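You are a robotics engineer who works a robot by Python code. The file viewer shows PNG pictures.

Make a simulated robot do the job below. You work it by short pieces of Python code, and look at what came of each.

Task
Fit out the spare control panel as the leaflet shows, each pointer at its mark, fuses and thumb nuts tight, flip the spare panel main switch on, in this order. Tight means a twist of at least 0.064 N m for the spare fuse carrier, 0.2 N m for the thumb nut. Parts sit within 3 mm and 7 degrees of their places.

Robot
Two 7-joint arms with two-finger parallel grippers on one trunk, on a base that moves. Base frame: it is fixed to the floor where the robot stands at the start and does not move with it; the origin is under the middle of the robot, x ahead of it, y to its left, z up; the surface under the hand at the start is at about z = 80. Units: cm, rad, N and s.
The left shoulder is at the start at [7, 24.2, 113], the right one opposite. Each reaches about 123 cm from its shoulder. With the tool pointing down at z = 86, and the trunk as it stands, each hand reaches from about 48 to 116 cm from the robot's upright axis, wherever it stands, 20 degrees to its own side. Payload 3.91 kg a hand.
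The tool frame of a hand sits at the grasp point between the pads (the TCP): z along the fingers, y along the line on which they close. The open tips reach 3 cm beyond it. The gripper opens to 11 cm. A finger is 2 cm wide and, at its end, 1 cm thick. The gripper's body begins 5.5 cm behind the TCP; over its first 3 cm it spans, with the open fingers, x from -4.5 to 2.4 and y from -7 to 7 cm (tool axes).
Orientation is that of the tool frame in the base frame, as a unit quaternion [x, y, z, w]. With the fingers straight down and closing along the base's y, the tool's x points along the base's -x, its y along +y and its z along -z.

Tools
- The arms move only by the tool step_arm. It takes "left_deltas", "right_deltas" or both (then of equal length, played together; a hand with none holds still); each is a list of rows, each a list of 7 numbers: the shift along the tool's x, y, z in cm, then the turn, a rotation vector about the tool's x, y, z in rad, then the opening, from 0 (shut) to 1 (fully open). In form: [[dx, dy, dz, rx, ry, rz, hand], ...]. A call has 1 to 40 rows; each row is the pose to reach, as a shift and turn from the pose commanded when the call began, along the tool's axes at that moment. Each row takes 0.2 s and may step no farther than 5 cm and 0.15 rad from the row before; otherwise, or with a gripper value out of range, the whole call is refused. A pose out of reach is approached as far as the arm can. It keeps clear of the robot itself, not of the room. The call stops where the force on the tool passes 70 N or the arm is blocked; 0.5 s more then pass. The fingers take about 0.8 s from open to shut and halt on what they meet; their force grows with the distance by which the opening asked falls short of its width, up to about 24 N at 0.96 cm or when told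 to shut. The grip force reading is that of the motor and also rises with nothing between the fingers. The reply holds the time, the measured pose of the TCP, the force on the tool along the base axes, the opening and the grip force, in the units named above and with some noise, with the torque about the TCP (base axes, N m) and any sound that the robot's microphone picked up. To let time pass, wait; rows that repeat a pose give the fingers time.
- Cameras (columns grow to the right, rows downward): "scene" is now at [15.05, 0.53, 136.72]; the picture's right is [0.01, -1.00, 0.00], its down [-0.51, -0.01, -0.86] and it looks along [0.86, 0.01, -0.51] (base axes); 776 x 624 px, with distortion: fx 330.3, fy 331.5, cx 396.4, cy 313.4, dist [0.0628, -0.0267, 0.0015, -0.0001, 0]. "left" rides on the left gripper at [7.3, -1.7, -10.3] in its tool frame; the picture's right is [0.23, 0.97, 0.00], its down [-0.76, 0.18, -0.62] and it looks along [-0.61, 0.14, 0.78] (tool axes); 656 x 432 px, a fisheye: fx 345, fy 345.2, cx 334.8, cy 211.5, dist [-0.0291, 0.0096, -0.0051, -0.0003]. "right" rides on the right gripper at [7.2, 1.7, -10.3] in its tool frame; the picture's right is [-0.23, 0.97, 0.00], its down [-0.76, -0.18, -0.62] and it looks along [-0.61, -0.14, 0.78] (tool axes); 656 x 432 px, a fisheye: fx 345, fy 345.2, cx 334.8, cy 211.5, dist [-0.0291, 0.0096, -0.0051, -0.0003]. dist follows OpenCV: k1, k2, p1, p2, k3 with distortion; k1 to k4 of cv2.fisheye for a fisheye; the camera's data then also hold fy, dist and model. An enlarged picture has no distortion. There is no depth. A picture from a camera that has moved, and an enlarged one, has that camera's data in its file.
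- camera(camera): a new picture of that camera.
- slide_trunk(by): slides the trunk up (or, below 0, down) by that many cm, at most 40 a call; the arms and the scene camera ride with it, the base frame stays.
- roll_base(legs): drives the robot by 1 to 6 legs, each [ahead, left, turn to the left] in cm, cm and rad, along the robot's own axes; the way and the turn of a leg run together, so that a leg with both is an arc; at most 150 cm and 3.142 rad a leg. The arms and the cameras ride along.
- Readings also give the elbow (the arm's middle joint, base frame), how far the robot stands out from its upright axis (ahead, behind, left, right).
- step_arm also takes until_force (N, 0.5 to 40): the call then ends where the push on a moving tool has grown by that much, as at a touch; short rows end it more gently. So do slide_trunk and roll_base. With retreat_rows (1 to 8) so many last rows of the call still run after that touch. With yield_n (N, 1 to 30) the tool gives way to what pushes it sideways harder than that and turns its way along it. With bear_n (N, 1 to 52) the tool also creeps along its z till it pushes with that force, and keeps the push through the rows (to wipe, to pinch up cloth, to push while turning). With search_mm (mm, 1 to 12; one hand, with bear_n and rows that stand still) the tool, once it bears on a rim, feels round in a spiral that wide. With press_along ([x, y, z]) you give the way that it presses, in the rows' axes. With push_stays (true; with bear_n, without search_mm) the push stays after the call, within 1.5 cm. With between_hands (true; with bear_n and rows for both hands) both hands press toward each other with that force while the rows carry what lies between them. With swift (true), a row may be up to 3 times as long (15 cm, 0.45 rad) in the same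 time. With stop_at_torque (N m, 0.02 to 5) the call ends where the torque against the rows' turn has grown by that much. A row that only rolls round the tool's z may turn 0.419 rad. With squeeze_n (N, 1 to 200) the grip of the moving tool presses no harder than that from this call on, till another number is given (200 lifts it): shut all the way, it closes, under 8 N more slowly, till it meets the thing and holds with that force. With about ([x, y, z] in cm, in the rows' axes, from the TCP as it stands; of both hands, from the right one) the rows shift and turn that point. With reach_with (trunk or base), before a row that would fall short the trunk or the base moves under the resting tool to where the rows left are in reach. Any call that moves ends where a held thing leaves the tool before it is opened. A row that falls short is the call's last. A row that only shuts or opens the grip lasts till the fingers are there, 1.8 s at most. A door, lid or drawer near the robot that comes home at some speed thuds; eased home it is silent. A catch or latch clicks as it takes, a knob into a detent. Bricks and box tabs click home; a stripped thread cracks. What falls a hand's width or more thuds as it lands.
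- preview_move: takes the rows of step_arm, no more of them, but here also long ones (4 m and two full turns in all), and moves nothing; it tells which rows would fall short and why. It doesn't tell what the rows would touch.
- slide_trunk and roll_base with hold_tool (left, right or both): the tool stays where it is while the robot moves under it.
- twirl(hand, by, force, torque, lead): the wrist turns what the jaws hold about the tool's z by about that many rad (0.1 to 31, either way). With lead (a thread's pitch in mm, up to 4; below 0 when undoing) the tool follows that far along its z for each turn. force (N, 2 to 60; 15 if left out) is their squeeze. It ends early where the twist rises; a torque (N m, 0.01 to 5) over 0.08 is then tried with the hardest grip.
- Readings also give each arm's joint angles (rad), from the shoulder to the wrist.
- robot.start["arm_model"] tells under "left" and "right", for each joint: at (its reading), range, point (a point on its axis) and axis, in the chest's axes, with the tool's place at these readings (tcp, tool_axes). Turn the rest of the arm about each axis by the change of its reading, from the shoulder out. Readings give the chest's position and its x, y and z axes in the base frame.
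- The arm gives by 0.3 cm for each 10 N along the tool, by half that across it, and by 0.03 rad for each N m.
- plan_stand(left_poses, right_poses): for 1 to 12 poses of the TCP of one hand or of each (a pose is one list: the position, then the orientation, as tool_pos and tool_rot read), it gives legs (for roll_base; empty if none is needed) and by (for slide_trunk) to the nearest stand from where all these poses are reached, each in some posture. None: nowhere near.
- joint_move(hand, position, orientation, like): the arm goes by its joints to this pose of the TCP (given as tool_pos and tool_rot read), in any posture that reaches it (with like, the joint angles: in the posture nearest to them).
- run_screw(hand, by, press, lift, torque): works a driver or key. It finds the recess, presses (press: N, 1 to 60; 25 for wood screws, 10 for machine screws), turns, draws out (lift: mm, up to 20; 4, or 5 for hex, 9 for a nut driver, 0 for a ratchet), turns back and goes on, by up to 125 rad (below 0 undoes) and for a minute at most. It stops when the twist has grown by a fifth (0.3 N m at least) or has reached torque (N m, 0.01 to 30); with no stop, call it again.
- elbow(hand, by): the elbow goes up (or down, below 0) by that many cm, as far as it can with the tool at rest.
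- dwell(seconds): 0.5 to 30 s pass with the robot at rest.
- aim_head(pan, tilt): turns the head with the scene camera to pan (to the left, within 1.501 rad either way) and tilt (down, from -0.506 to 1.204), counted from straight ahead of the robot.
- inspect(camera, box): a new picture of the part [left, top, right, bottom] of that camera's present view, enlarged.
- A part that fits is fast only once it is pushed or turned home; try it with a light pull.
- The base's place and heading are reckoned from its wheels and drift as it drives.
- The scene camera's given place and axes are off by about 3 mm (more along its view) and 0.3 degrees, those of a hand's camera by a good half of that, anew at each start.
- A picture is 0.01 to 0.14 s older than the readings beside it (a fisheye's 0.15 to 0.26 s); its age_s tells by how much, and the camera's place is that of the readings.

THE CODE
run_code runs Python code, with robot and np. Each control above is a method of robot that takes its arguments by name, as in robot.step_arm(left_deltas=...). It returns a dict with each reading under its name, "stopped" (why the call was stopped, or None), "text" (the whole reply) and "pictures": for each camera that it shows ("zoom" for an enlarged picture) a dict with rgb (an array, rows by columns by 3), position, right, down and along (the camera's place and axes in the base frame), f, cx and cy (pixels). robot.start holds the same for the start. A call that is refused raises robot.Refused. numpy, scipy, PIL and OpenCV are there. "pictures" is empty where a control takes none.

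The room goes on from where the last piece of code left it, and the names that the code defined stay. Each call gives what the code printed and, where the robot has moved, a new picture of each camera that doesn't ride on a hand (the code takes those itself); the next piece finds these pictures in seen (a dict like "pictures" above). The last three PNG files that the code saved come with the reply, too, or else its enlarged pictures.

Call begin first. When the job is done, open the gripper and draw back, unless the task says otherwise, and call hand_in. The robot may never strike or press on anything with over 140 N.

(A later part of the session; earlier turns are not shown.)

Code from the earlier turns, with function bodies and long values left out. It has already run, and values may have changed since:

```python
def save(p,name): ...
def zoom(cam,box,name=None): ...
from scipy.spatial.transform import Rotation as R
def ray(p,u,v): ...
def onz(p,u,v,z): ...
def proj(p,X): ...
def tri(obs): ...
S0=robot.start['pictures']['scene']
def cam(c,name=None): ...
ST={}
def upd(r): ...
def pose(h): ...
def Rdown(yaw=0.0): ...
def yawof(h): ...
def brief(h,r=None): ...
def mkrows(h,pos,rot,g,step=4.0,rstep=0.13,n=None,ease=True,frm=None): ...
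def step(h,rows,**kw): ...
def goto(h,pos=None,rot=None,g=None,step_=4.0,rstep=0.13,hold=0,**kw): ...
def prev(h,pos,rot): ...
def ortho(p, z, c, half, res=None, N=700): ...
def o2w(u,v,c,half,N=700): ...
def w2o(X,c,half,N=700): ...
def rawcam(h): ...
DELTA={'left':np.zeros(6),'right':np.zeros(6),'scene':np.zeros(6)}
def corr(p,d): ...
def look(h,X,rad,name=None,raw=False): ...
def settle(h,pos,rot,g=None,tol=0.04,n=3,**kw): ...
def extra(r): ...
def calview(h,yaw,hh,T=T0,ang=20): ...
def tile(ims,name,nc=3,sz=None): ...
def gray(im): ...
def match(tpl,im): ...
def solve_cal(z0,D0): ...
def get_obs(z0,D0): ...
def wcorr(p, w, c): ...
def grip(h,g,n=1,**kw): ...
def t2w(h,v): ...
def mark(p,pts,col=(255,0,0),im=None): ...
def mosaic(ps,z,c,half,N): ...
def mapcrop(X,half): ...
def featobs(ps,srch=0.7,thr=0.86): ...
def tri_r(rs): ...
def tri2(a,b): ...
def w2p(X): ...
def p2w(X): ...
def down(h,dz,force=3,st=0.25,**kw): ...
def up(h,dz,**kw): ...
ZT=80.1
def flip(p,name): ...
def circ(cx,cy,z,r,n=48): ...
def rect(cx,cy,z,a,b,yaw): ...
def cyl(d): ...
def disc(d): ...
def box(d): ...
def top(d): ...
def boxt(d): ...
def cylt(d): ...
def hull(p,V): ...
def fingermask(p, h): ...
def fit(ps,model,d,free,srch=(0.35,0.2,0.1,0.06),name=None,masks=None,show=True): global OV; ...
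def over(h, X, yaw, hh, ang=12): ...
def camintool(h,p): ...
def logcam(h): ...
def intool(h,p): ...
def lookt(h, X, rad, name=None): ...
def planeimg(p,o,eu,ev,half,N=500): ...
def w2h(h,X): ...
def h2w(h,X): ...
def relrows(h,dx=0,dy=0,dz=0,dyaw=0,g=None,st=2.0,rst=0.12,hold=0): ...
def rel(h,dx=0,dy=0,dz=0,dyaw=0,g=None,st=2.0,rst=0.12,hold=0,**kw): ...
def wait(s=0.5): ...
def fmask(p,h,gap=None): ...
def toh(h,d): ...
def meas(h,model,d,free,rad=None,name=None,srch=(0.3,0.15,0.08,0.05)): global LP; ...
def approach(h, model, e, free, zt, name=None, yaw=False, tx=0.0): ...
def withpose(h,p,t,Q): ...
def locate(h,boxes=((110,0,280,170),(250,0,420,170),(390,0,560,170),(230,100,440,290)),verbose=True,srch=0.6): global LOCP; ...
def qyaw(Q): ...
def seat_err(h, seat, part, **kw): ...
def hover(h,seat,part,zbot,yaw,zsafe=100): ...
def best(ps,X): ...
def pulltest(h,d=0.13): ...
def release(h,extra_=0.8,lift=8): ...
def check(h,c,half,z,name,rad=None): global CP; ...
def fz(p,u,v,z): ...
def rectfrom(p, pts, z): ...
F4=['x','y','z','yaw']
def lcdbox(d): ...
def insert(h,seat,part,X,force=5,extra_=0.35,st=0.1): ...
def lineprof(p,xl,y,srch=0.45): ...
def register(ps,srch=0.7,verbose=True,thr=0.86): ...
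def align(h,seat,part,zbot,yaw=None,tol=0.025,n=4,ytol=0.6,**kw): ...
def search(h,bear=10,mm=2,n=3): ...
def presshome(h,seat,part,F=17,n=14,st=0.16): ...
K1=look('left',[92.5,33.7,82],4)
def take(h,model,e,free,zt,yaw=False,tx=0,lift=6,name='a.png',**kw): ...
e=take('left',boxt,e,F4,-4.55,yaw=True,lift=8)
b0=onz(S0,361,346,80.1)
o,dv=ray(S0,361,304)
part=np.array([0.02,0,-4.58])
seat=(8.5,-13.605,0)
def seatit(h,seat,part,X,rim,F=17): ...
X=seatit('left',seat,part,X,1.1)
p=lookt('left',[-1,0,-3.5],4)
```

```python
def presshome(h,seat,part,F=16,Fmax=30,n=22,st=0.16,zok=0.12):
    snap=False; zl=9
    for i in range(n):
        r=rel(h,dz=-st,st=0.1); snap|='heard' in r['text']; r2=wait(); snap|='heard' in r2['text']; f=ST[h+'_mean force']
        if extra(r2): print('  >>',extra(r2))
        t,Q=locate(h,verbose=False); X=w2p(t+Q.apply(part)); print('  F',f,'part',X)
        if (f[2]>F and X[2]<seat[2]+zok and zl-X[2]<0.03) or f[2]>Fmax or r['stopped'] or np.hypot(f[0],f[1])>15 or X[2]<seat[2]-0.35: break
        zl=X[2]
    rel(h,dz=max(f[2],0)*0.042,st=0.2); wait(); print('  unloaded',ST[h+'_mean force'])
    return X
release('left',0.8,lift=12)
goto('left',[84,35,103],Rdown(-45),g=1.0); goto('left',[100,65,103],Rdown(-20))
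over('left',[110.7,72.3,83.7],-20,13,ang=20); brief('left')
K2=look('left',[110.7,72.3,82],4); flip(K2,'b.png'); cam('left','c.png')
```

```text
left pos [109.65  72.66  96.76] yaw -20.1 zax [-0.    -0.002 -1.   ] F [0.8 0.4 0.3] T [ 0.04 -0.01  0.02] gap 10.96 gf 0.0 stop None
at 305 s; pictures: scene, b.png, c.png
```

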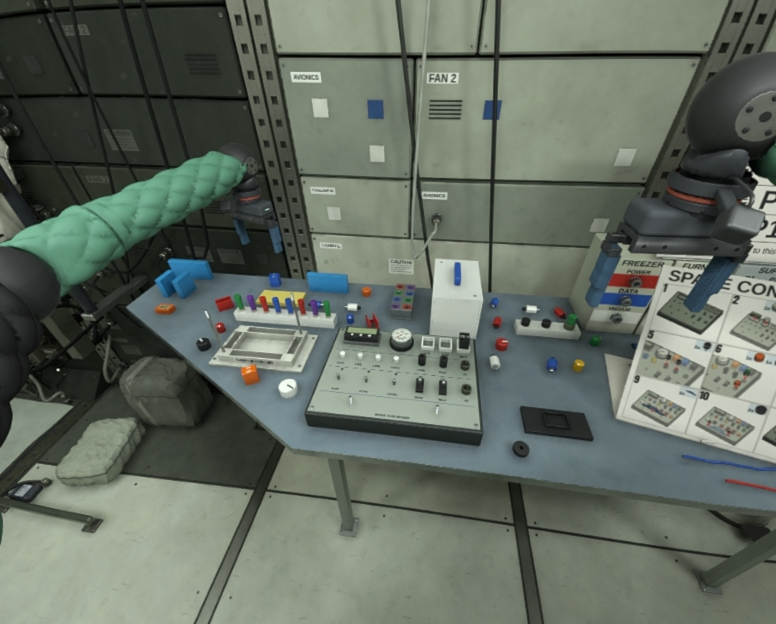

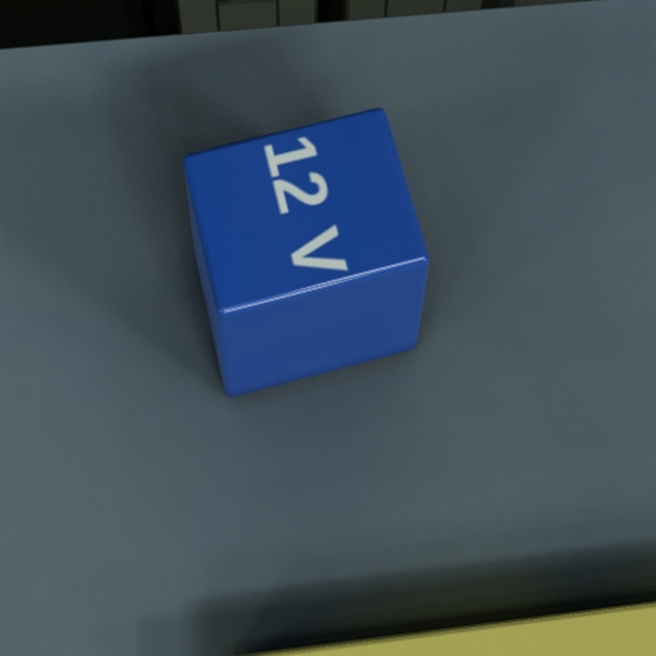

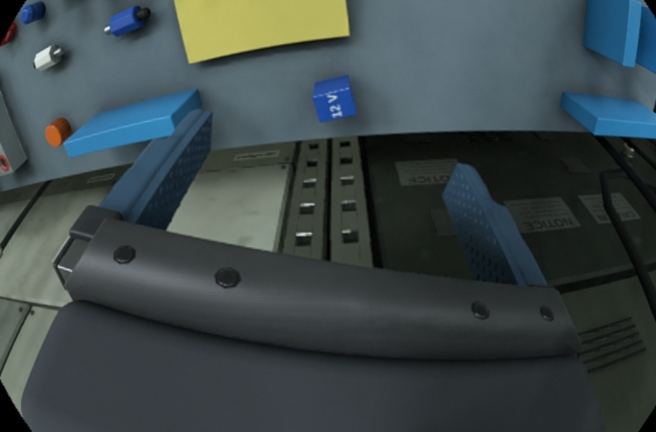

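```python
d=rectfrom(K2,[(184,155),(384,107),(429,259),(221,312)],83.7); d.update(z=ZT,h=3.6); print(d)
dk=fit(K2,boxt,dict(d,a=2.13,b=2.77),['x','y','yaw','h'],srch=(0.25,0.1,0.05))
dk=dict(dk,a=2.77,b=2.13,h=3.6,yaw=dk['yaw']-90)
goto('left',[dk['x'],dk['y'],96],Rdown(dk['yaw']),g=3.4/11); goto('left',[dk['x'],dk['y'],88.5],Rdown(dk['yaw']),until_force=8); wait(); brief('left')
e=meas('left',boxt,toh('left',dk),F4,name='a.png',rad=3); print(toh('left',dk)); cam('left','c.png')
```

```text
{'x': np.float64(111.4190618331009), 'y': np.float64(72.46858339854721), 'z': 80.1, 'a': np.float64(2.1234098841128426), 'b': np.float64(2.7389487661860556), 'yaw': np.float64(7.44176341712975), 'h': 3.6}
fit {'x': 111.42, 'y': 72.491, 'z': 80.1, 'a': 2.13, 'b': 2.77, 'yaw': 7.596, 'h': 3.606} n 240 med 0.002 inl 1.00
left pos [111.44  72.65  88.52] yaw -82.3 zax [ 0.001  0.002 -1.   ] F [ 0.7  1.4 -0.9] T [ 0.01 -0.01 -0.03] gap 3.34 gf 0.0 stop None
fit {'x': 0.266, 'y': 0.006, 'z': -8.681, 'a': 2.77, 'b': 2.13, 'yaw': 0.016, 'h': 3.6} n 236 med 0.006 inl 0.93
{'x': np.float64(0.16601691022480192), 'y': np.float64(-0.05370522679509479), 'z': np.float64(-8.41971747376386), 'a': 2.77, 'b': 2.13, 'yaw': np.float64(-0.10769857112740056), 'h': 3.6}
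at 311 s; pictures: scene, a.png, c.png
```

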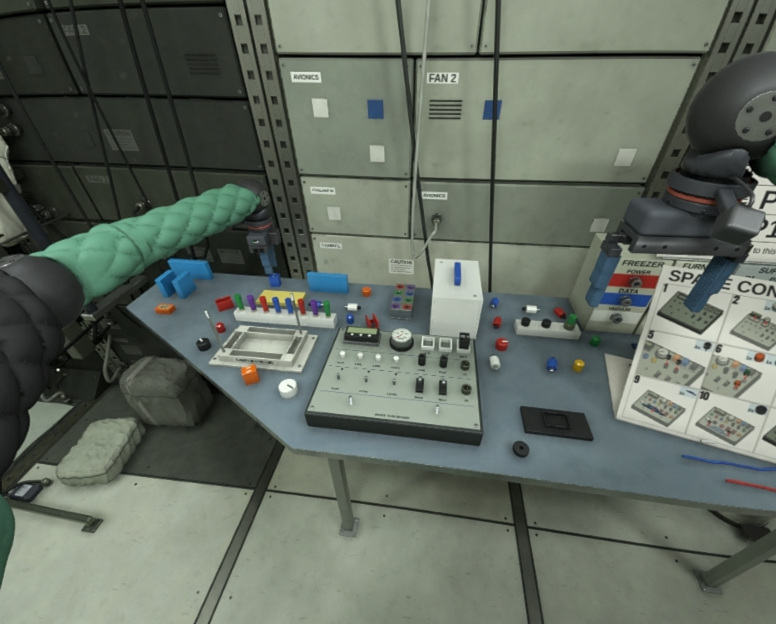

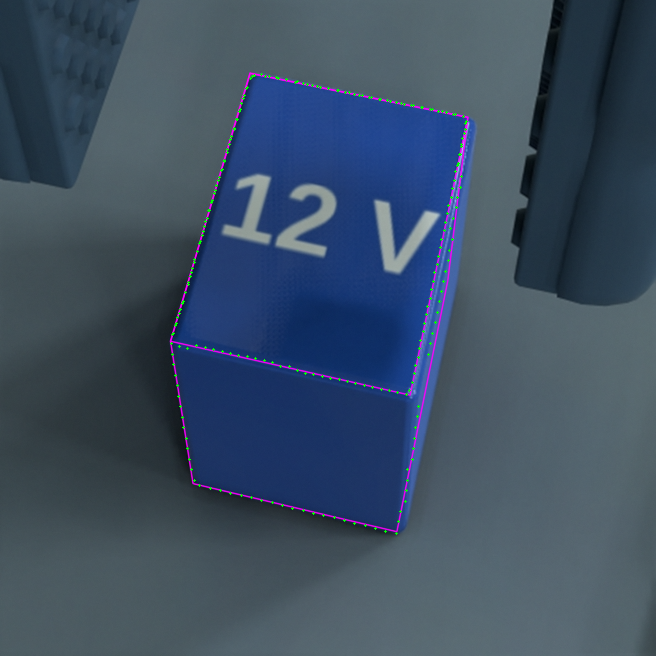

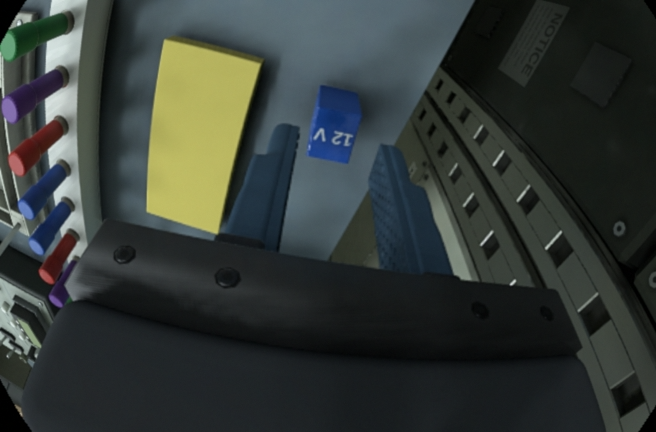

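```python
F3=['x','y','yaw']
e=meas('left',boxt,toh('left',dk),F3,rad=3,srch=(0.2,0.1,0.05))
def approach(h,model,e,free,zt,name=None,yaw=False,tx=0.0):
    dyaw=e['yaw'] if yaw else 0; z0=pose(h)[0][2]
    r=rel(h,e['x']-tx,e['y'],0,dyaw); r=rel(h,0,0,e['z']-zt,st=0.5,until_force=5)
    if r['stopped']: brief(h); return None
    wait(); 
    if 'z' not in free: zt=0.5*zt+0.5*(e['z']+z0-pose(h)[0][2])
    e=dict(e,x=tx,y=0,z=zt)
    if yaw: e['yaw']=0
    e=meas(h,model,e,free,name=name,srch=(0.2,0.1,0.05))
    if np.hypot(e['x']-tx,e['y'])>0.06 and np.hypot(e['x']-tx,e['y'])<0.4:
        rel(h,e['x']-tx,e['y'],0,hold=1); wait(); e=meas(h,model,dict(e,x=tx,y=0),free,name=name,srch=(0.2,0.1,0.05))
    return e
def take(h,model,e,free,zt,yaw=False,tx=0,lift=6,name='a.png',**kw):
    e=approach(h,model,e,free,zt,yaw=yaw,tx=tx); brief(h)
    if not e: return None
    grip(h,0.0,**kw); wait(); brief(h)
    fr=[k for k in free if k!='z']
    e=dict(e,y=0)
    if yaw: e['yaw']=0
    e=meas(h,model,e,fr,srch=(0.15,0.08,0.05))
    rel(h,dz=1.0,st=0.5); rel(h,dz=lift-1); wait(); brief(h)
    meas(h,model,e,fr+['z'],srch=(0.12,0.08,0.05))
    return meas(h,model,e,fr,name=name,srch=(0.12,0.08,0.05))
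e=take('left',boxt,e,F3,-4.85,yaw=True,lift=8)
```

```text
fit {'x': 0.117, 'y': -0.052, 'z': np.float64(-8.42), 'a': 2.77, 'b': 2.13, 'yaw': -0.13, 'h': 3.6} n 235 med 0.009 inl 0.78
fit {'x': -0.06, 'y': -0.088, 'z': np.float64(-4.895), 'a': 2.77, 'b': 2.13, 'yaw': 0.018, 'h': 3.6} n 240 med 0.010 inl 0.95
fit {'x': -0.055, 'y': -0.003, 'z': np.float64(-4.895), 'a': 2.77, 'b': 2.13, 'yaw': -0.017, 'h': 3.6} n 237 med 0.010 inl 0.97
left pos [111.34  72.38  84.93] yaw -82.3 zax [ 0.001  0.002 -1.   ] F [ 0.2 -0.2  0.9] T [0.03 0.01 0.  ] gap 3.34 gf 0.0 stop None
left pos [111.31  72.42  85.1 ] yaw -82.3 zax [-0.     0.003 -1.   ] F [0.  0.7 0.1] T [ 0.   -0.04 -0.01] gap 2.12 gf 24.1 stop None
fit {'x': -0.044, 'y': -0.028, 'z': np.float64(-4.895), 'a': 2.77, 'b': 2.13, 'yaw': 1.023, 'h': 3.6} n 97 med 0.004 inl 0.90
left pos [111.28  72.53  92.99] yaw -82.3 zax [-0.     0.003 -1.   ] F [ 0.1  0.9 -0.7] T [ 0.02 -0.02  0.01] gap 2.12 gf 24.1 stop None
fit {'x': 0.09, 'y': 0.026, 'z': -5.079, 'a': 2.77, 'b': 2.13, 'yaw': 0.114, 'h': 3.6} n 105 med 0.007 inl 0.97
fit {'x': -0.037, 'y': -0.03, 'z': np.float64(-4.895), 'a': 2.77, 'b': 2.13, 'yaw': 0.768, 'h': 3.6} n 92 med 0.006 inl 0.93
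at 319 s; pictures: scene, a.png
```

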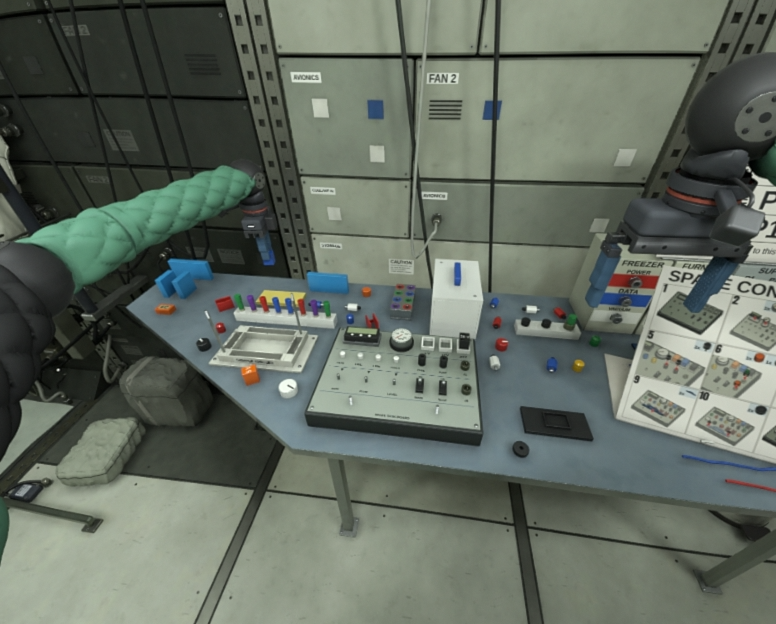

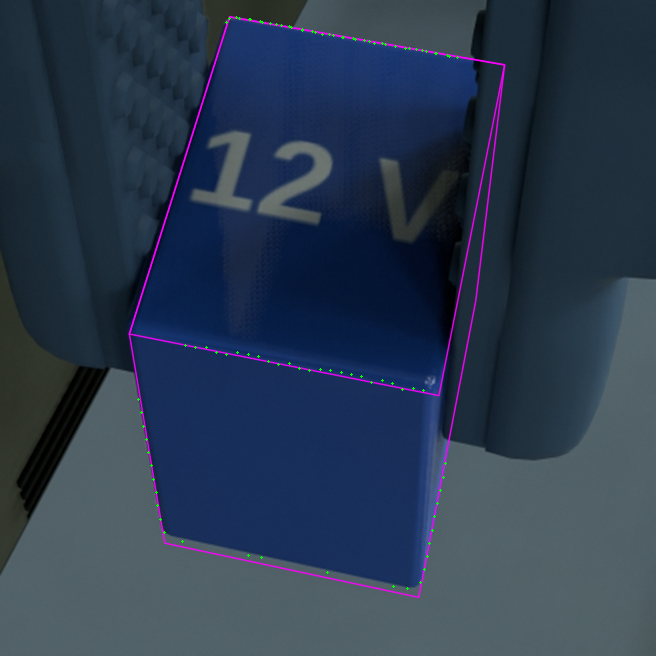

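```python
_i=np.arange(60)+.5; _ph=np.arccos(1-2*_i/60); _th=np.pi*(1+5**.5)*_i
SPH=np.stack([np.cos(_th)*np.sin(_ph),np.sin(_th)*np.sin(_ph),np.cos(_ph)],1)
def rbox(d):
    r=d.get('rr',0.1); V=box(dict(d,a=d['a']-2*r,b=d['b']-2*r,h=d['h']-2*r,z=d['z']+r))[0]
    return [(V[:,None]+r*SPH[None]).reshape(-1,3)]
for a_,b_,h_ in((2.77,2.17,3.6),(2.8,2.2,3.6),(2.75,2.15,3.6)):
    e3=fit(LP,rbox,dict(e,a=a_,b=b_,h=h_,x=0,z=-4.95,y=0,yaw=0),['x','z','y'],srch=(0.15,0.08,0.05),masks=[fmask(LP,'left')],name='a.png')
fit(K2,rbox,dict(dk,a=2.77,b=2.17),['x','y','a','b','h','yaw'],srch=(0.1,0.05))
fit(K1,rbox,dict(x=92.7,y=33.2,z=ZT,a=2.17,b=2.77,h=3.6,yaw=18.8),['x','y','a','b','h','yaw'],srch=(0.1,0.05))
```

```text
fit {'x': -0.026, 'y': -0.021, 'z': -4.846, 'a': 2.77, 'b': 2.17, 'yaw': 0, 'h': 3.6} n 59 med 0.006 inl 1.00
fit {'x': 0.029, 'y': -0.011, 'z': -4.944, 'a': 2.8, 'b': 2.2, 'yaw': 0, 'h': 3.6} n 59 med 0.003 inl 1.00
fit {'x': -0.058, 'y': -0.023, 'z': -4.787, 'a': 2.75, 'b': 2.15, 'yaw': 0, 'h': 3.6} n 59 med 0.006 inl 1.00
fit {'x': 111.438, 'y': 72.484, 'z': 80.1, 'a': 2.806, 'b': 2.207, 'yaw': -82.618, 'h': 3.562} n 120 med 0.001 inl 1.00
fit {'x': 92.626, 'y': 33.168, 'z': 80.1, 'a': 2.14, 'b': 2.772, 'h': 3.705, 'yaw': 18.715} n 120 med 0.002 inl 0.99
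at 319 s; pictures: a.png
```

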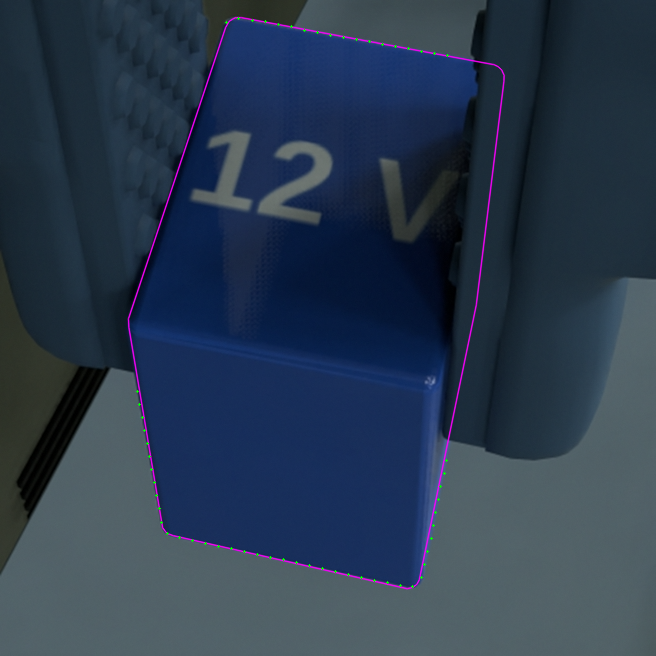

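```python
part=np.array([0.03,0,-4.94]); seat=(8.5,-9.605,0); e=dict(e3,a=2.8,b=2.2,x=0.03,z=-4.94)
goto('left',[108,70,102],Rdown(-60)); goto('left',[88,40,102],Rdown(-20))
hover('left',seat,part,4.2,0,zsafe=102); print(ST['left_elbow'])
X=align('left',seat,part,4.0,0,ytol=0.3,tol=0.06)
X=align('left',seat,part,1.6,0,ytol=0.3,tol=0.035)
cam('left','a.png'); p=lookt('left',[-1,0,-4.5],4); flip(p,'b.png')
```

```text
left pos [83.48 20.64 93.71] yaw -1.9 zax [-0.002  0.002 -1.   ] F [ 0.2  0.2 -0.3] T [-0.01  0.01  0.02] gap 2.12 gf 23.9 stop None
[69.0, 68.58, 106.77]
reg ['12V', '28V', '5V', 'FUSE1', 'POWER', 't3'] 0 lamps 24 line pts; w [ 0.056 -0.02  -0.075] [0.0013, 0.0007, -0.0004] med res 0.11
part at [ 8.524 -9.473  4.141] hand yaw on panel -0.13 tilt [ 0.003 -0.003] map-reading [ 0.169 -0.06   0.071]
part at [ 8.538 -9.618  4.17 ] hand yaw on panel -0.14 tilt [ 0.003 -0.003] map-reading [ 0.098 -0.003  0.21 ]
reg ['12V', '28V', '5V', 'FUSE1', 'POWER', 't3'] 0 lamps 24 line pts; w [-0.014  0.041  0.064] [0.0009, 0.0008, -0.0005] med res 0.08
part at [ 8.538 -9.618  4.17 ] hand yaw on panel -0.14 tilt [ 0.003 -0.003] map-reading [ 0.099 -0.003  0.21 ]
part at [ 8.487 -9.618  1.611] hand yaw on panel -0.13 tilt [ 0.002 -0.003] map-reading [ 0.145 -0.141  0.171]
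at 330 s; pictures: scene, a.png, b.png
```

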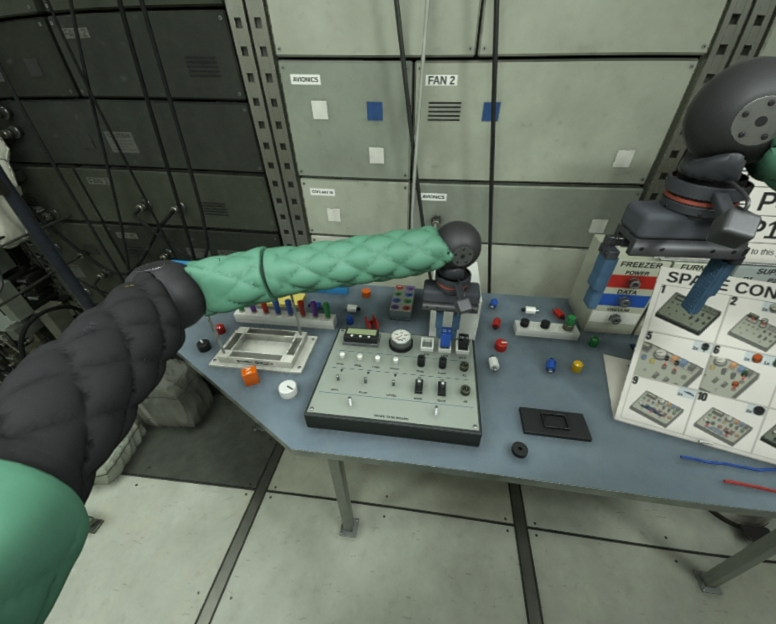

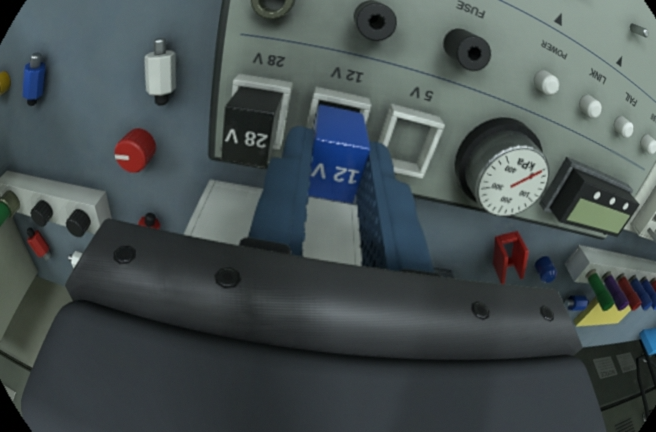

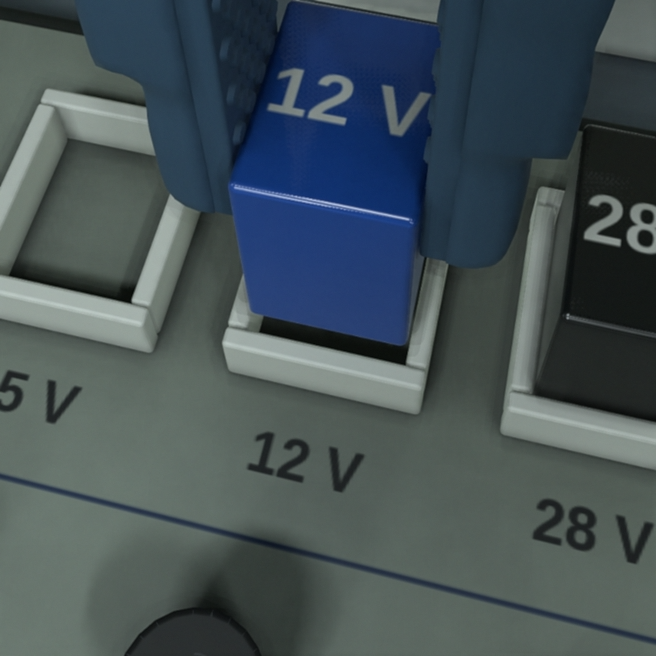

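```python
X=seatit('left',seat,part,X,1.1)
p=lookt('left',[-1,0,-3.5],4); flip(p,'a.png')
if X is not None and X[2]<0.12:
    release('left',0.6,lift=12)
    goto('left',[78,40,103],Rdown(0),g=1.0); r=upd(robot.elbow(hand='left',by=10)); print(ST['left_elbow'],extra(r))
    over('left',[73,61.5,83.7],0,15,ang=20); brief('left'); print(ST['left_elbow'])
    K3=look('left',[73,61.5,82],4.5); flip(K3,'b.png'); cam('left','c.png')
```

```text
>> ["stopped in row 12 (left hand): the force on the tool changed by as much as was asked; the commanded pose now lies on the row's line, as far along as the tool got"]
left pos [83.44 20.52 90.24] yaw -1.5 zax [ 0.004  0.002 -1.   ] F [ 0.3 -0.4 -3.8] T [-0.01  0.   -0.01] gap 2.12 gf 23.7 stop stopped in row 12 (left hand): the force on the tool changed by as much as was asked; the commanded pose now lies on the row's line, as far along as the tool got
part at [ 8.502 -9.607  0.652] hand yaw on panel 0.35 tilt [-0.003 -0.004] map-reading [ 0.156 -0.077  0.052]
  F [1.1, -0.23, -1.38] part [ 8.502 -9.607  0.652]
  F [0.16, 0.33, 4.46] part [ 8.502 -9.607  0.654]
  F [0.15, 0.72, 6.31] part [ 8.502 -9.608  0.646]
  F [-0.18, 1.2, 9.92] part [ 8.501 -9.61   0.557]
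  F [-0.55, 0.53, 12.45] part [ 8.503 -9.609  0.501]
  F [-0.36, 1.21, 14.24] part [ 8.502 -9.61   0.452]
  >> ['heard: snap']
  F [-0.41, 1.25, 11.46] part [ 8.503 -9.609  0.148]
  F [-0.04, 1.29, 11.75] part [ 8.503 -9.61   0.065]
  F [0.18, 1.15, 16.06] part [ 8.504 -9.609  0.021]
  F [-0.59, 1.84, 18.23] part [ 8.504 -9.61   0.019]
  unloaded [0.64, -0.01, 2.0]
[58.74, 86.03, 113.2] []
left pos [71.07 61.24 98.75] yaw 0.1 zax [ 0.004 -0.002 -1.   ] F [-0.4 -0.5 -0.1] T [-0.02 -0.01 -0.02] gap 11.01 gf 0.0 stop None
[38.57, 99.32, 112.79]
at 356 s; pictures: scene, a.png, b.png, c.png
```

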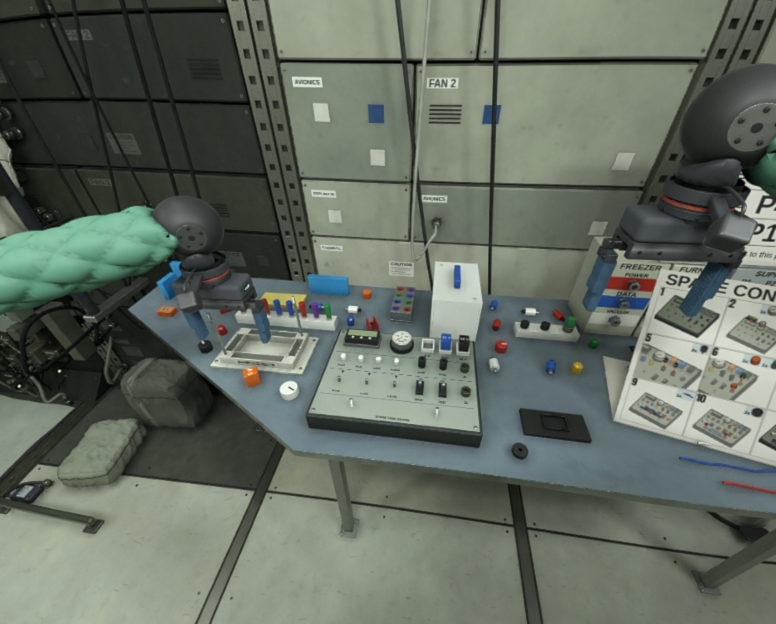

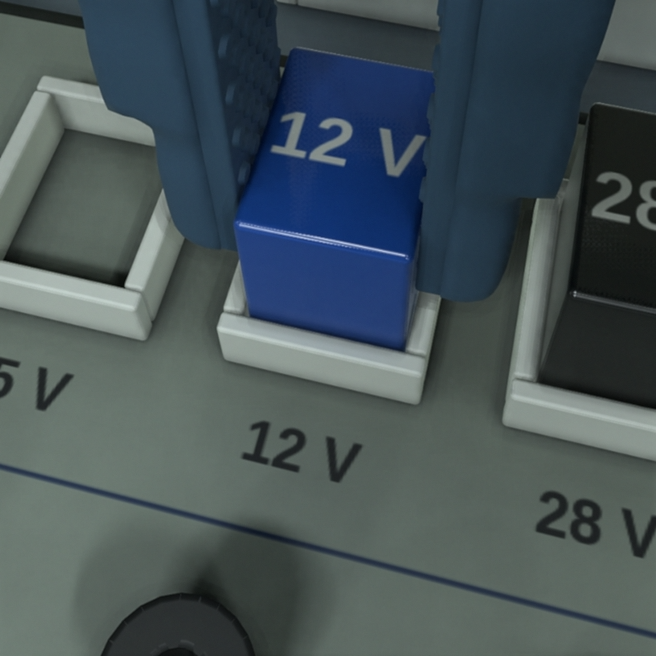

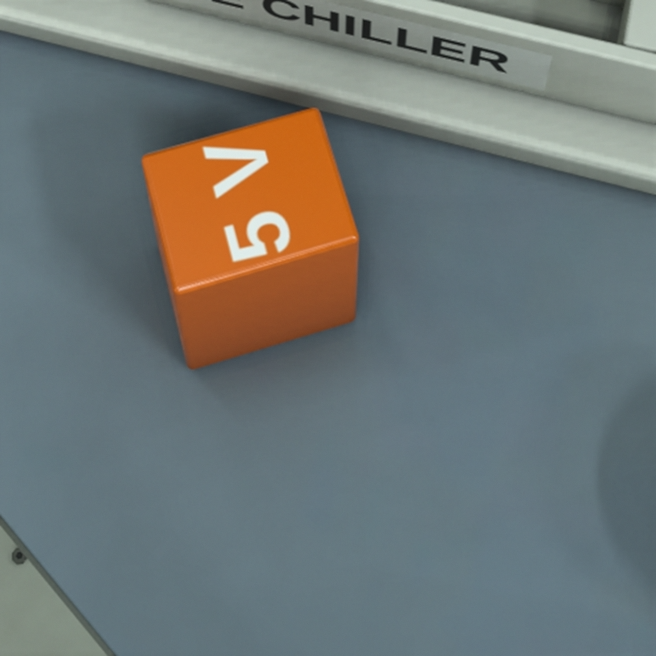

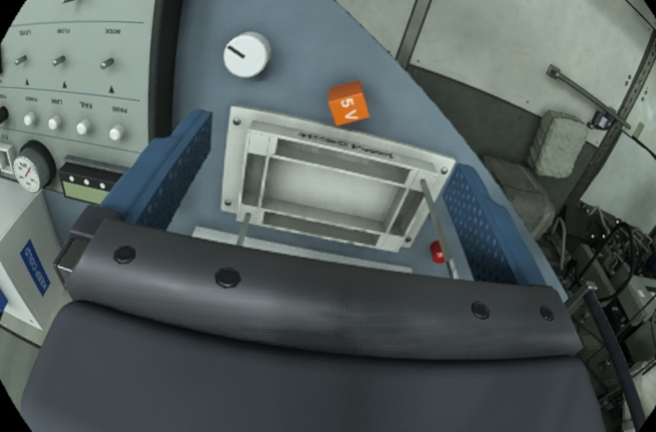

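```python
d=rectfrom(K3,[(142,156),(319,106),(359,238),(175,291)],83.7); d.update(z=ZT,h=3.6); print(d)
dk=fit(K3,rbox,dict(d,a=2.2,b=2.8),['x','y','yaw'],srch=(0.25,0.1,0.05),name='a.png')
p=corr(cam('left'),DELTA['left']); s=seen['scene']
print('rodL top',tri([(p,454,277),(s,207,313)]),'base',onz(p,424,181,82.5)); print('rodR base',onz(p,247,213,82.5))
```

```text
{'x': np.float64(73.67994076969941), 'y': np.float64(62.85537506328757), 'z': 80.1, 'a': np.float64(2.1275433355756928), 'b': np.float64(2.772192980319172), 'yaw': np.float64(29.545423003037047), 'h': 3.6}
fit {'x': 73.68, 'y': 62.868, 'z': 80.1, 'a': 2.2, 'b': 2.8, 'yaw': 29.651, 'h': 3.6} n 120 med 0.001 inl 1.00
rodL top (array([76.167, 68.981, 97.449]), [0.0536248190608847, 0.0536248190608982]) base [79.278 71.672 82.5  ]
rodR base [87.043 55.629 82.5  ]
at 356 s; pictures: a.png
```

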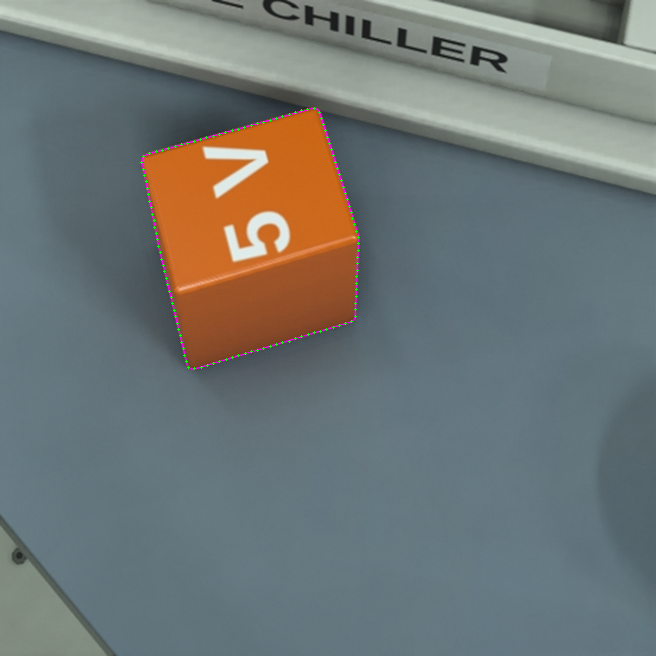

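```python
pa=p
goto('left',[72,61,106],Rdown(0)); goto('left',[84,64,110],Rdown(0)); wait()
pb=corr(cam('left','a.png'),DELTA['left'])
goto('left',[70,60,110],Rdown(0)); wait()
pc_=corr(cam('left','b.png'),DELTA['left'])
```

```text
at 360 s; pictures: scene, a.png, b.png
```

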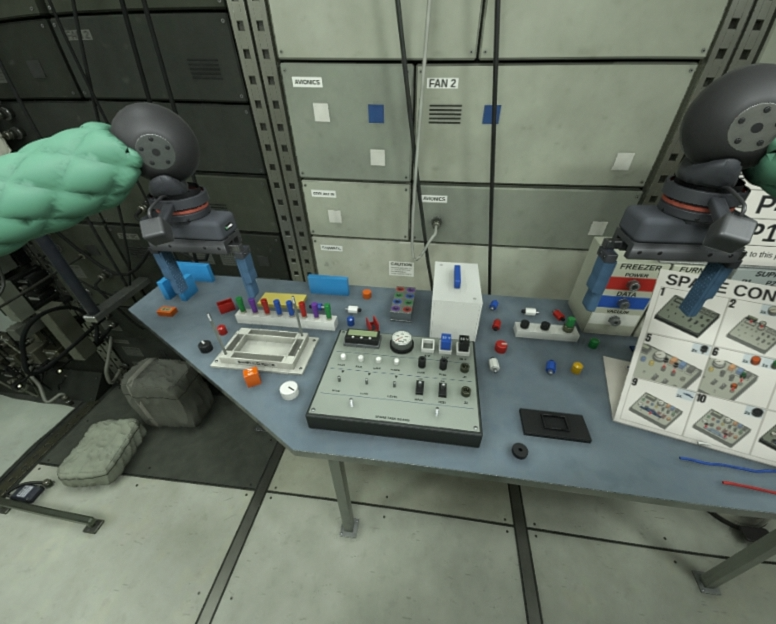

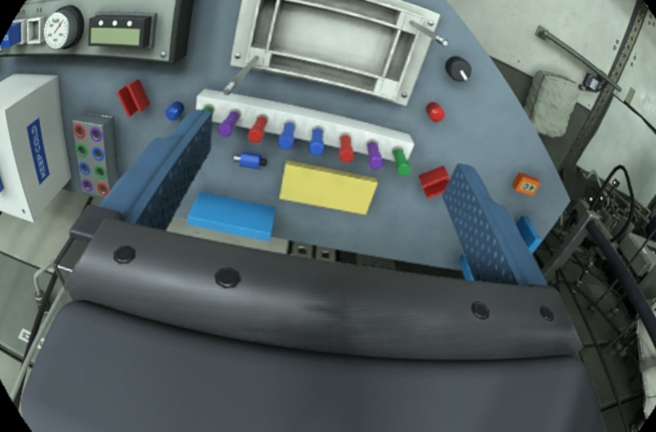

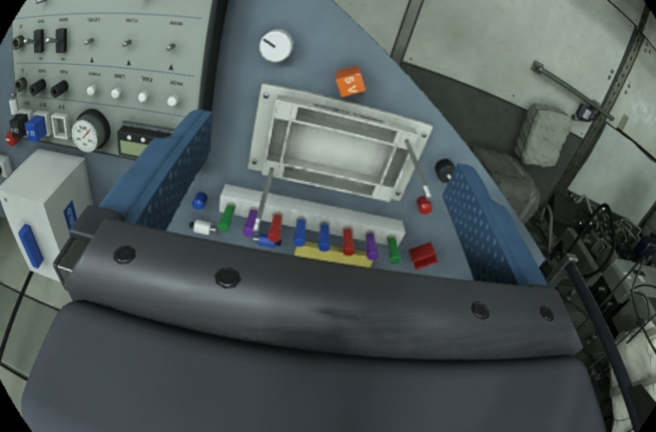

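```python
print('L top',tri([(pb,445,43),(pc_,429,199)]),'base',tri([(pb,412,23),(pc_,409,143)]))
print('R top',tri([(pb,226,91),(pc_,255,238)]),'base',tri([(pb,256,60),(pc_,271,171)]))
rod=tri([(pb,445,43),(pc_,429,199)])[0]
print(R.from_euler('z',-dk['yaw'],degrees=True).apply(rod-[dk['x'],dk['y'],84.8]))
```

```text
L top (array([79.013, 71.425, 94.832]), [0.11106775100663888, 0.11106775100663882]) base (array([78.965, 71.447, 83.408]), [0.2521309066767585, 0.25213090667679755])
R top (array([86.092, 56.168, 96.431]), [0.02800302245597148, 0.028003022455991764]) base (array([87.038, 55.863, 82.88 ]), [0.026030285963074773, 0.026030285963077448])
[ 8.868  4.798 10.032]
at 360 s; pictures: none, as the robot has not moved
```

```python
goto('left',[dk['x'],dk['y'],102],Rdown(dk['yaw']),g=4.0/11); goto('left',[dk['x'],dk['y'],88.5],Rdown(dk['yaw']),until_force=8); wait(); brief('left')
e=meas('left',rbox,toh('left',dk),F4,name='b.png',rad=3); print(toh('left',dk))
if abs(e['z']-toh('left',dk)['z'])<0.25:
    e=take('left',rbox,e,F4,-4.6,yaw=True,lift=8)
```

```text
left pos [73.58 62.85 88.58] yaw 29.8 zax [ 0.001  0.002 -1.   ] F [0.3 0.5 0.9] T [-0.02  0.01 -0.02] gap 4.03 gf 0.0 stop None
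fit {'x': -0.008, 'y': 0.018, 'z': -8.38, 'a': 2.2, 'b': 2.8, 'yaw': -0.004, 'h': 3.6} n 120 med 0.004 inl 1.00
{'x': np.float64(0.07507795661802034), 'y': np.float64(-0.04592701522465681), 'z': np.float64(-8.480152557762842), 'a': 2.2, 'b': 2.8, 'yaw': np.float64(-0.145164004738632), 'h': 3.6}
fit {'x': -0.013, 'y': -0.081, 'z': -4.619, 'a': 2.2, 'b': 2.8, 'yaw': 0.043, 'h': 3.6} n 120 med 0.004 inl 0.93
fit {'x': 0.02, 'y': -0.019, 'z': -4.64, 'a': 2.2, 'b': 2.8, 'yaw': -0.044, 'h': 3.6} n 120 med 0.004 inl 1.00
left pos [73.71 62.81 84.83] yaw 29.8 zax [ 0.001  0.002 -1.   ] F [ 0.2  0.3 -0.1] T [-0.01  0.01  0.01] gap 4.03 gf 0.2 stop None
left pos [73.71 62.84 84.85] yaw 29.8 zax [ 0.001  0.002 -1.   ] F [ 0.5 -0.1 -0.3] T [ 0.   -0.02  0.02] gap 2.7 gf 24.0 stop None
fit {'x': 0.015, 'y': -0.003, 'z': -4.64, 'a': 2.2, 'b': 2.8, 'yaw': 0.125, 'h': 3.6} n 62 med 0.006 inl 1.00
left pos [73.69 62.91 92.73] yaw 29.8 zax [ 0.001  0.002 -1.   ] F [0.4 0.7 0.5] T [ 0.    0.02 -0.04] gap 2.7 gf 23.9 stop None
fit {'x': 0.037, 'y': 0.001, 'z': -4.679, 'a': 2.2, 'b': 2.8, 'yaw': 0.18, 'h': 3.6} n 62 med 0.002 inl 1.00
fit {'x': 0.017, 'y': -0.006, 'z': -4.64, 'a': 2.2, 'b': 2.8, 'yaw': 0.128, 'h': 3.6} n 62 med 0.006 inl 1.00
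at 376 s; pictures: scene, b.png, a.png
```

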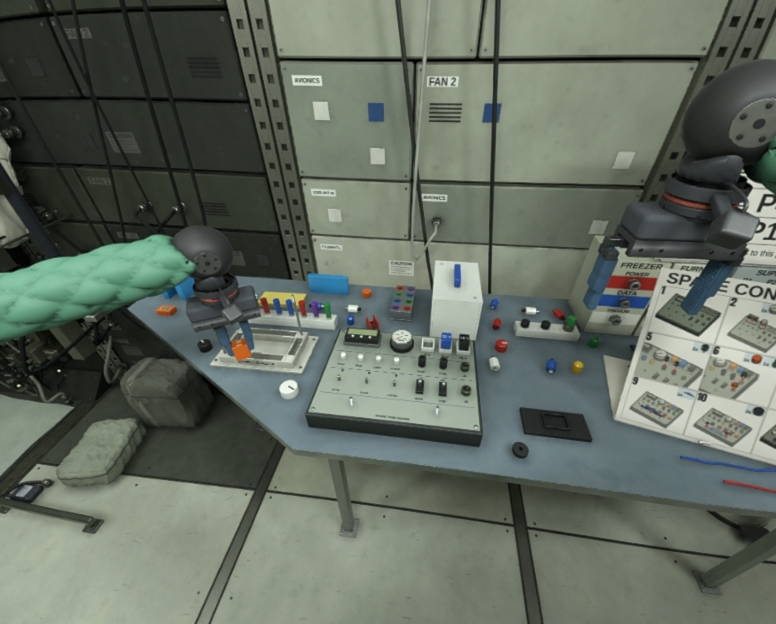

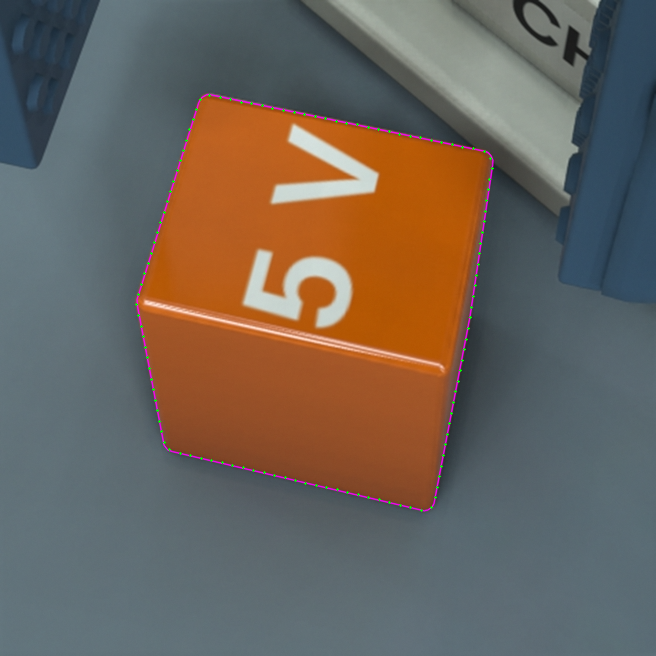

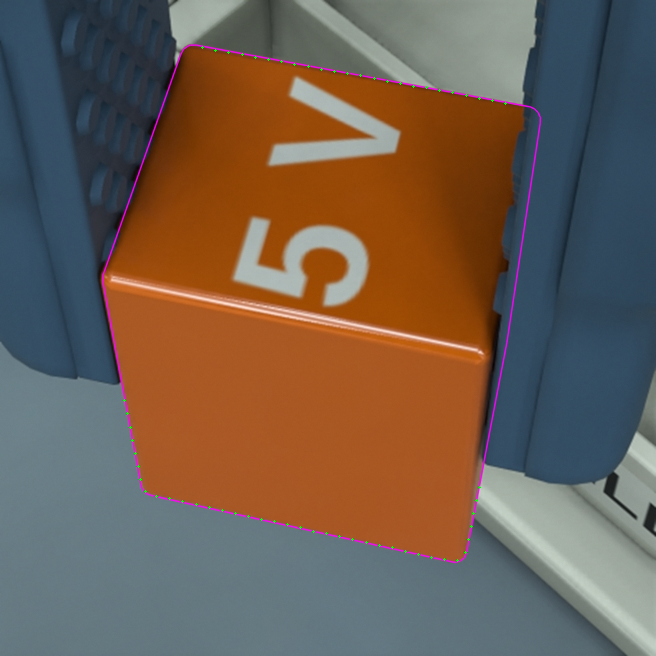

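```python
part=np.array([0.03,0,-4.67]); seat=(8.5,-5.605,0)
goto('left',[72,60,104],Rdown(29)); goto('left',[75,40,104],Rdown(-30))
hover('left',seat,part,4.2,-90.1,zsafe=102); print(ST['left_elbow'])
X=align('left',seat,part,4.0,-90.1,ytol=0.3,tol=0.08)
X=align('left',seat,part,1.6,-90.1,ytol=0.35,tol=0.035)
if X is not None:
    X=seatit('left',seat,part,X,1.1)
    p=lookt('left',[-1,0,-3.5],4); flip(p,'a.png')
```

```text
left pos [83.53 24.83 93.31] yaw -91.9 zax [ 0.003 -0.    -1.   ] F [-0.5 -0.2 -0.4] T [ 0.04  0.03 -0.01] gap 2.7 gf 23.7 stop None
[67.47, 72.28, 107.31]
reg ['5V', 'FUSE1', 'FUSE2', 'MAIN', 'ON1', 'ON2', 'TEST'] 0 lamps 26 line pts; w [ 0.12  -0.073 -0.036] [0.0011, 0.0007, -0.0011] med res 0.08
part at [ 8.491 -5.375  4.044] hand yaw on panel -90.17 tilt [-0.002 -0.001] map-reading [ 0.225 -0.112  0.104]
part at [ 8.519 -5.566  4.064] hand yaw on panel -90.17 tilt [-0.002 -0.001] map-reading [ 0.048 -0.026 -0.016]
reg ['5V', 'FUSE1', 'FUSE2', 'MAIN', 'ON1', 'ON2', 'TEST'] 0 lamps 25 line pts; w [-0.053  0.011 -0.154] [0.0015, 0.001, -0.0012] med res 0.08
part at [ 8.519 -5.566  4.064] hand yaw on panel -90.17 tilt [-0.002 -0.001] map-reading [ 0.049 -0.026 -0.016]
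part at [ 8.493 -5.661  1.636] hand yaw on panel -90.18 tilt [-0.002 -0.001] map-reading [ 0.128 -0.04   0.196]
part at [ 8.475 -5.542  1.557] hand yaw on panel -89.83 tilt [-0.001 -0.003] map-reading [ 0.101  0.062 -0.003]
part at [ 8.474 -5.628  1.581] hand yaw on panel -90.18 tilt [ 0.001 -0.004] map-reading [ 0.124 -0.017  0.041]
part at [ 8.564 -5.614  1.601] hand yaw on panel -90.18 tilt [ 0.001 -0.004] map-reading [ 0.155 -0.126  0.111]
  >> ["stopped in row 13 (left hand): the force on the tool changed by as much as was asked; the commanded pose now lies on the row's line, as far along as the tool got"]
left pos [83.53 24.48 89.86] yaw -91.9 zax [-0.003  0.003 -1.   ] F [ 1.3 -0.3 -3.9] T [-0.01 -0.01  0.  ] gap 2.7 gf 24.4 stop stopped in row 13 (left hand): the force on the tool changed by as much as was asked; the commanded pose now lies on the row's line, as far along as the tool got
part at [ 8.524 -5.617  0.586] hand yaw on panel -90.17 tilt [ 0.002 -0.003] map-reading [ 0.271 -0.016  0.096]
  F [0.36, -0.16, 1.64] part [ 8.524 -5.616  0.602]
  F [-0.22, -0.5, 4.65] part [ 8.524 -5.616  0.599]
  F [-0.27, 0.09, 8.29] part [ 8.523 -5.617  0.534]
  F [-0.32, 0.37, 10.79] part [ 8.524 -5.617  0.484]
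  F [-0.63, 0.86, 12.53] part [ 8.525 -5.616  0.436]
  F [-0.5, 1.22, 15.53] part [ 8.524 -5.618  0.371]
  >> ['heard: snap']
  F [-0.18, 1.29, 11.45] part [ 8.523 -5.617  0.059]
  F [-0.34, 1.18, 12.15] part [ 8.522 -5.617 -0.033]
  F [-0.85, 1.7, 15.93] part [ 8.523 -5.616 -0.04 ]
  F [-1.4, 1.64, 21.25] part [ 8.523 -5.617 -0.044]
  unloaded [0.07, -0.06, -1.11]
at 407 s; pictures: scene, a.png
```

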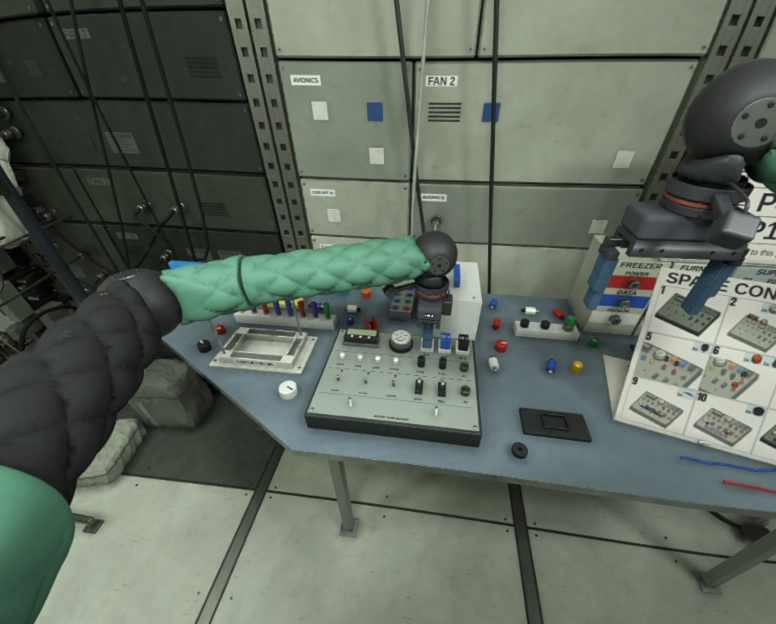

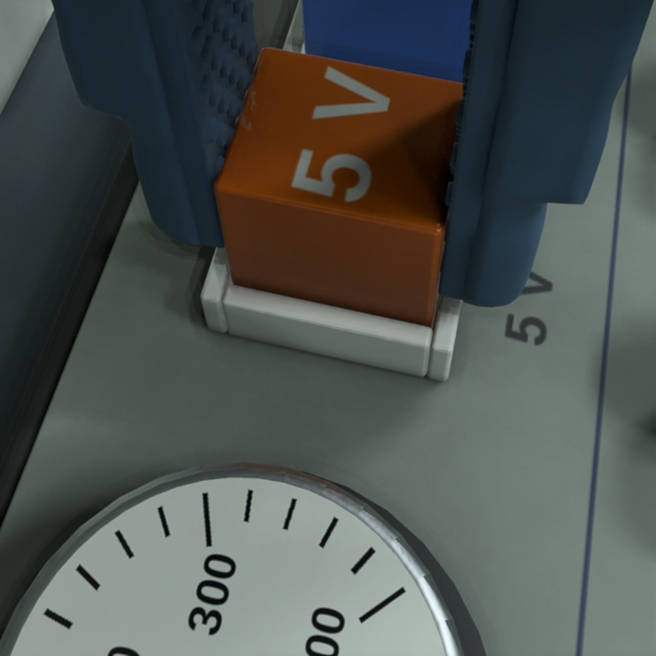

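```python
release('left',0.8,lift=12)
goto('left',[80,27,104],Rdown(-45),g=1.0); goto('left',[80,23,104],Rdown(0)); wait()
check('left',(8.5,-9.6),6,3.6,'a.png')
goto('left',[90,42,104],Rdown(0)); over('left',[95.3,45.8,82],0,20,ang=20); brief('left'); print(ST['left_elbow'])
B1=look('left',[95.3,45.8,81],3); flip(B1,'b.png'); pd=corr(cam('left','c.png'),DELTA['left'])
```

```text
left pos [ 91.66  45.73 101.97] yaw 0.3 zax [ 0.004 -0.002 -1.   ] F [0.  0.  0.2] T [-0.06 -0.02 -0.04] gap 11.02 gf 0.1 stop None
[60.09, 84.37, 111.28]
at 420 s; pictures: scene, a.png, b.png, c.png
```

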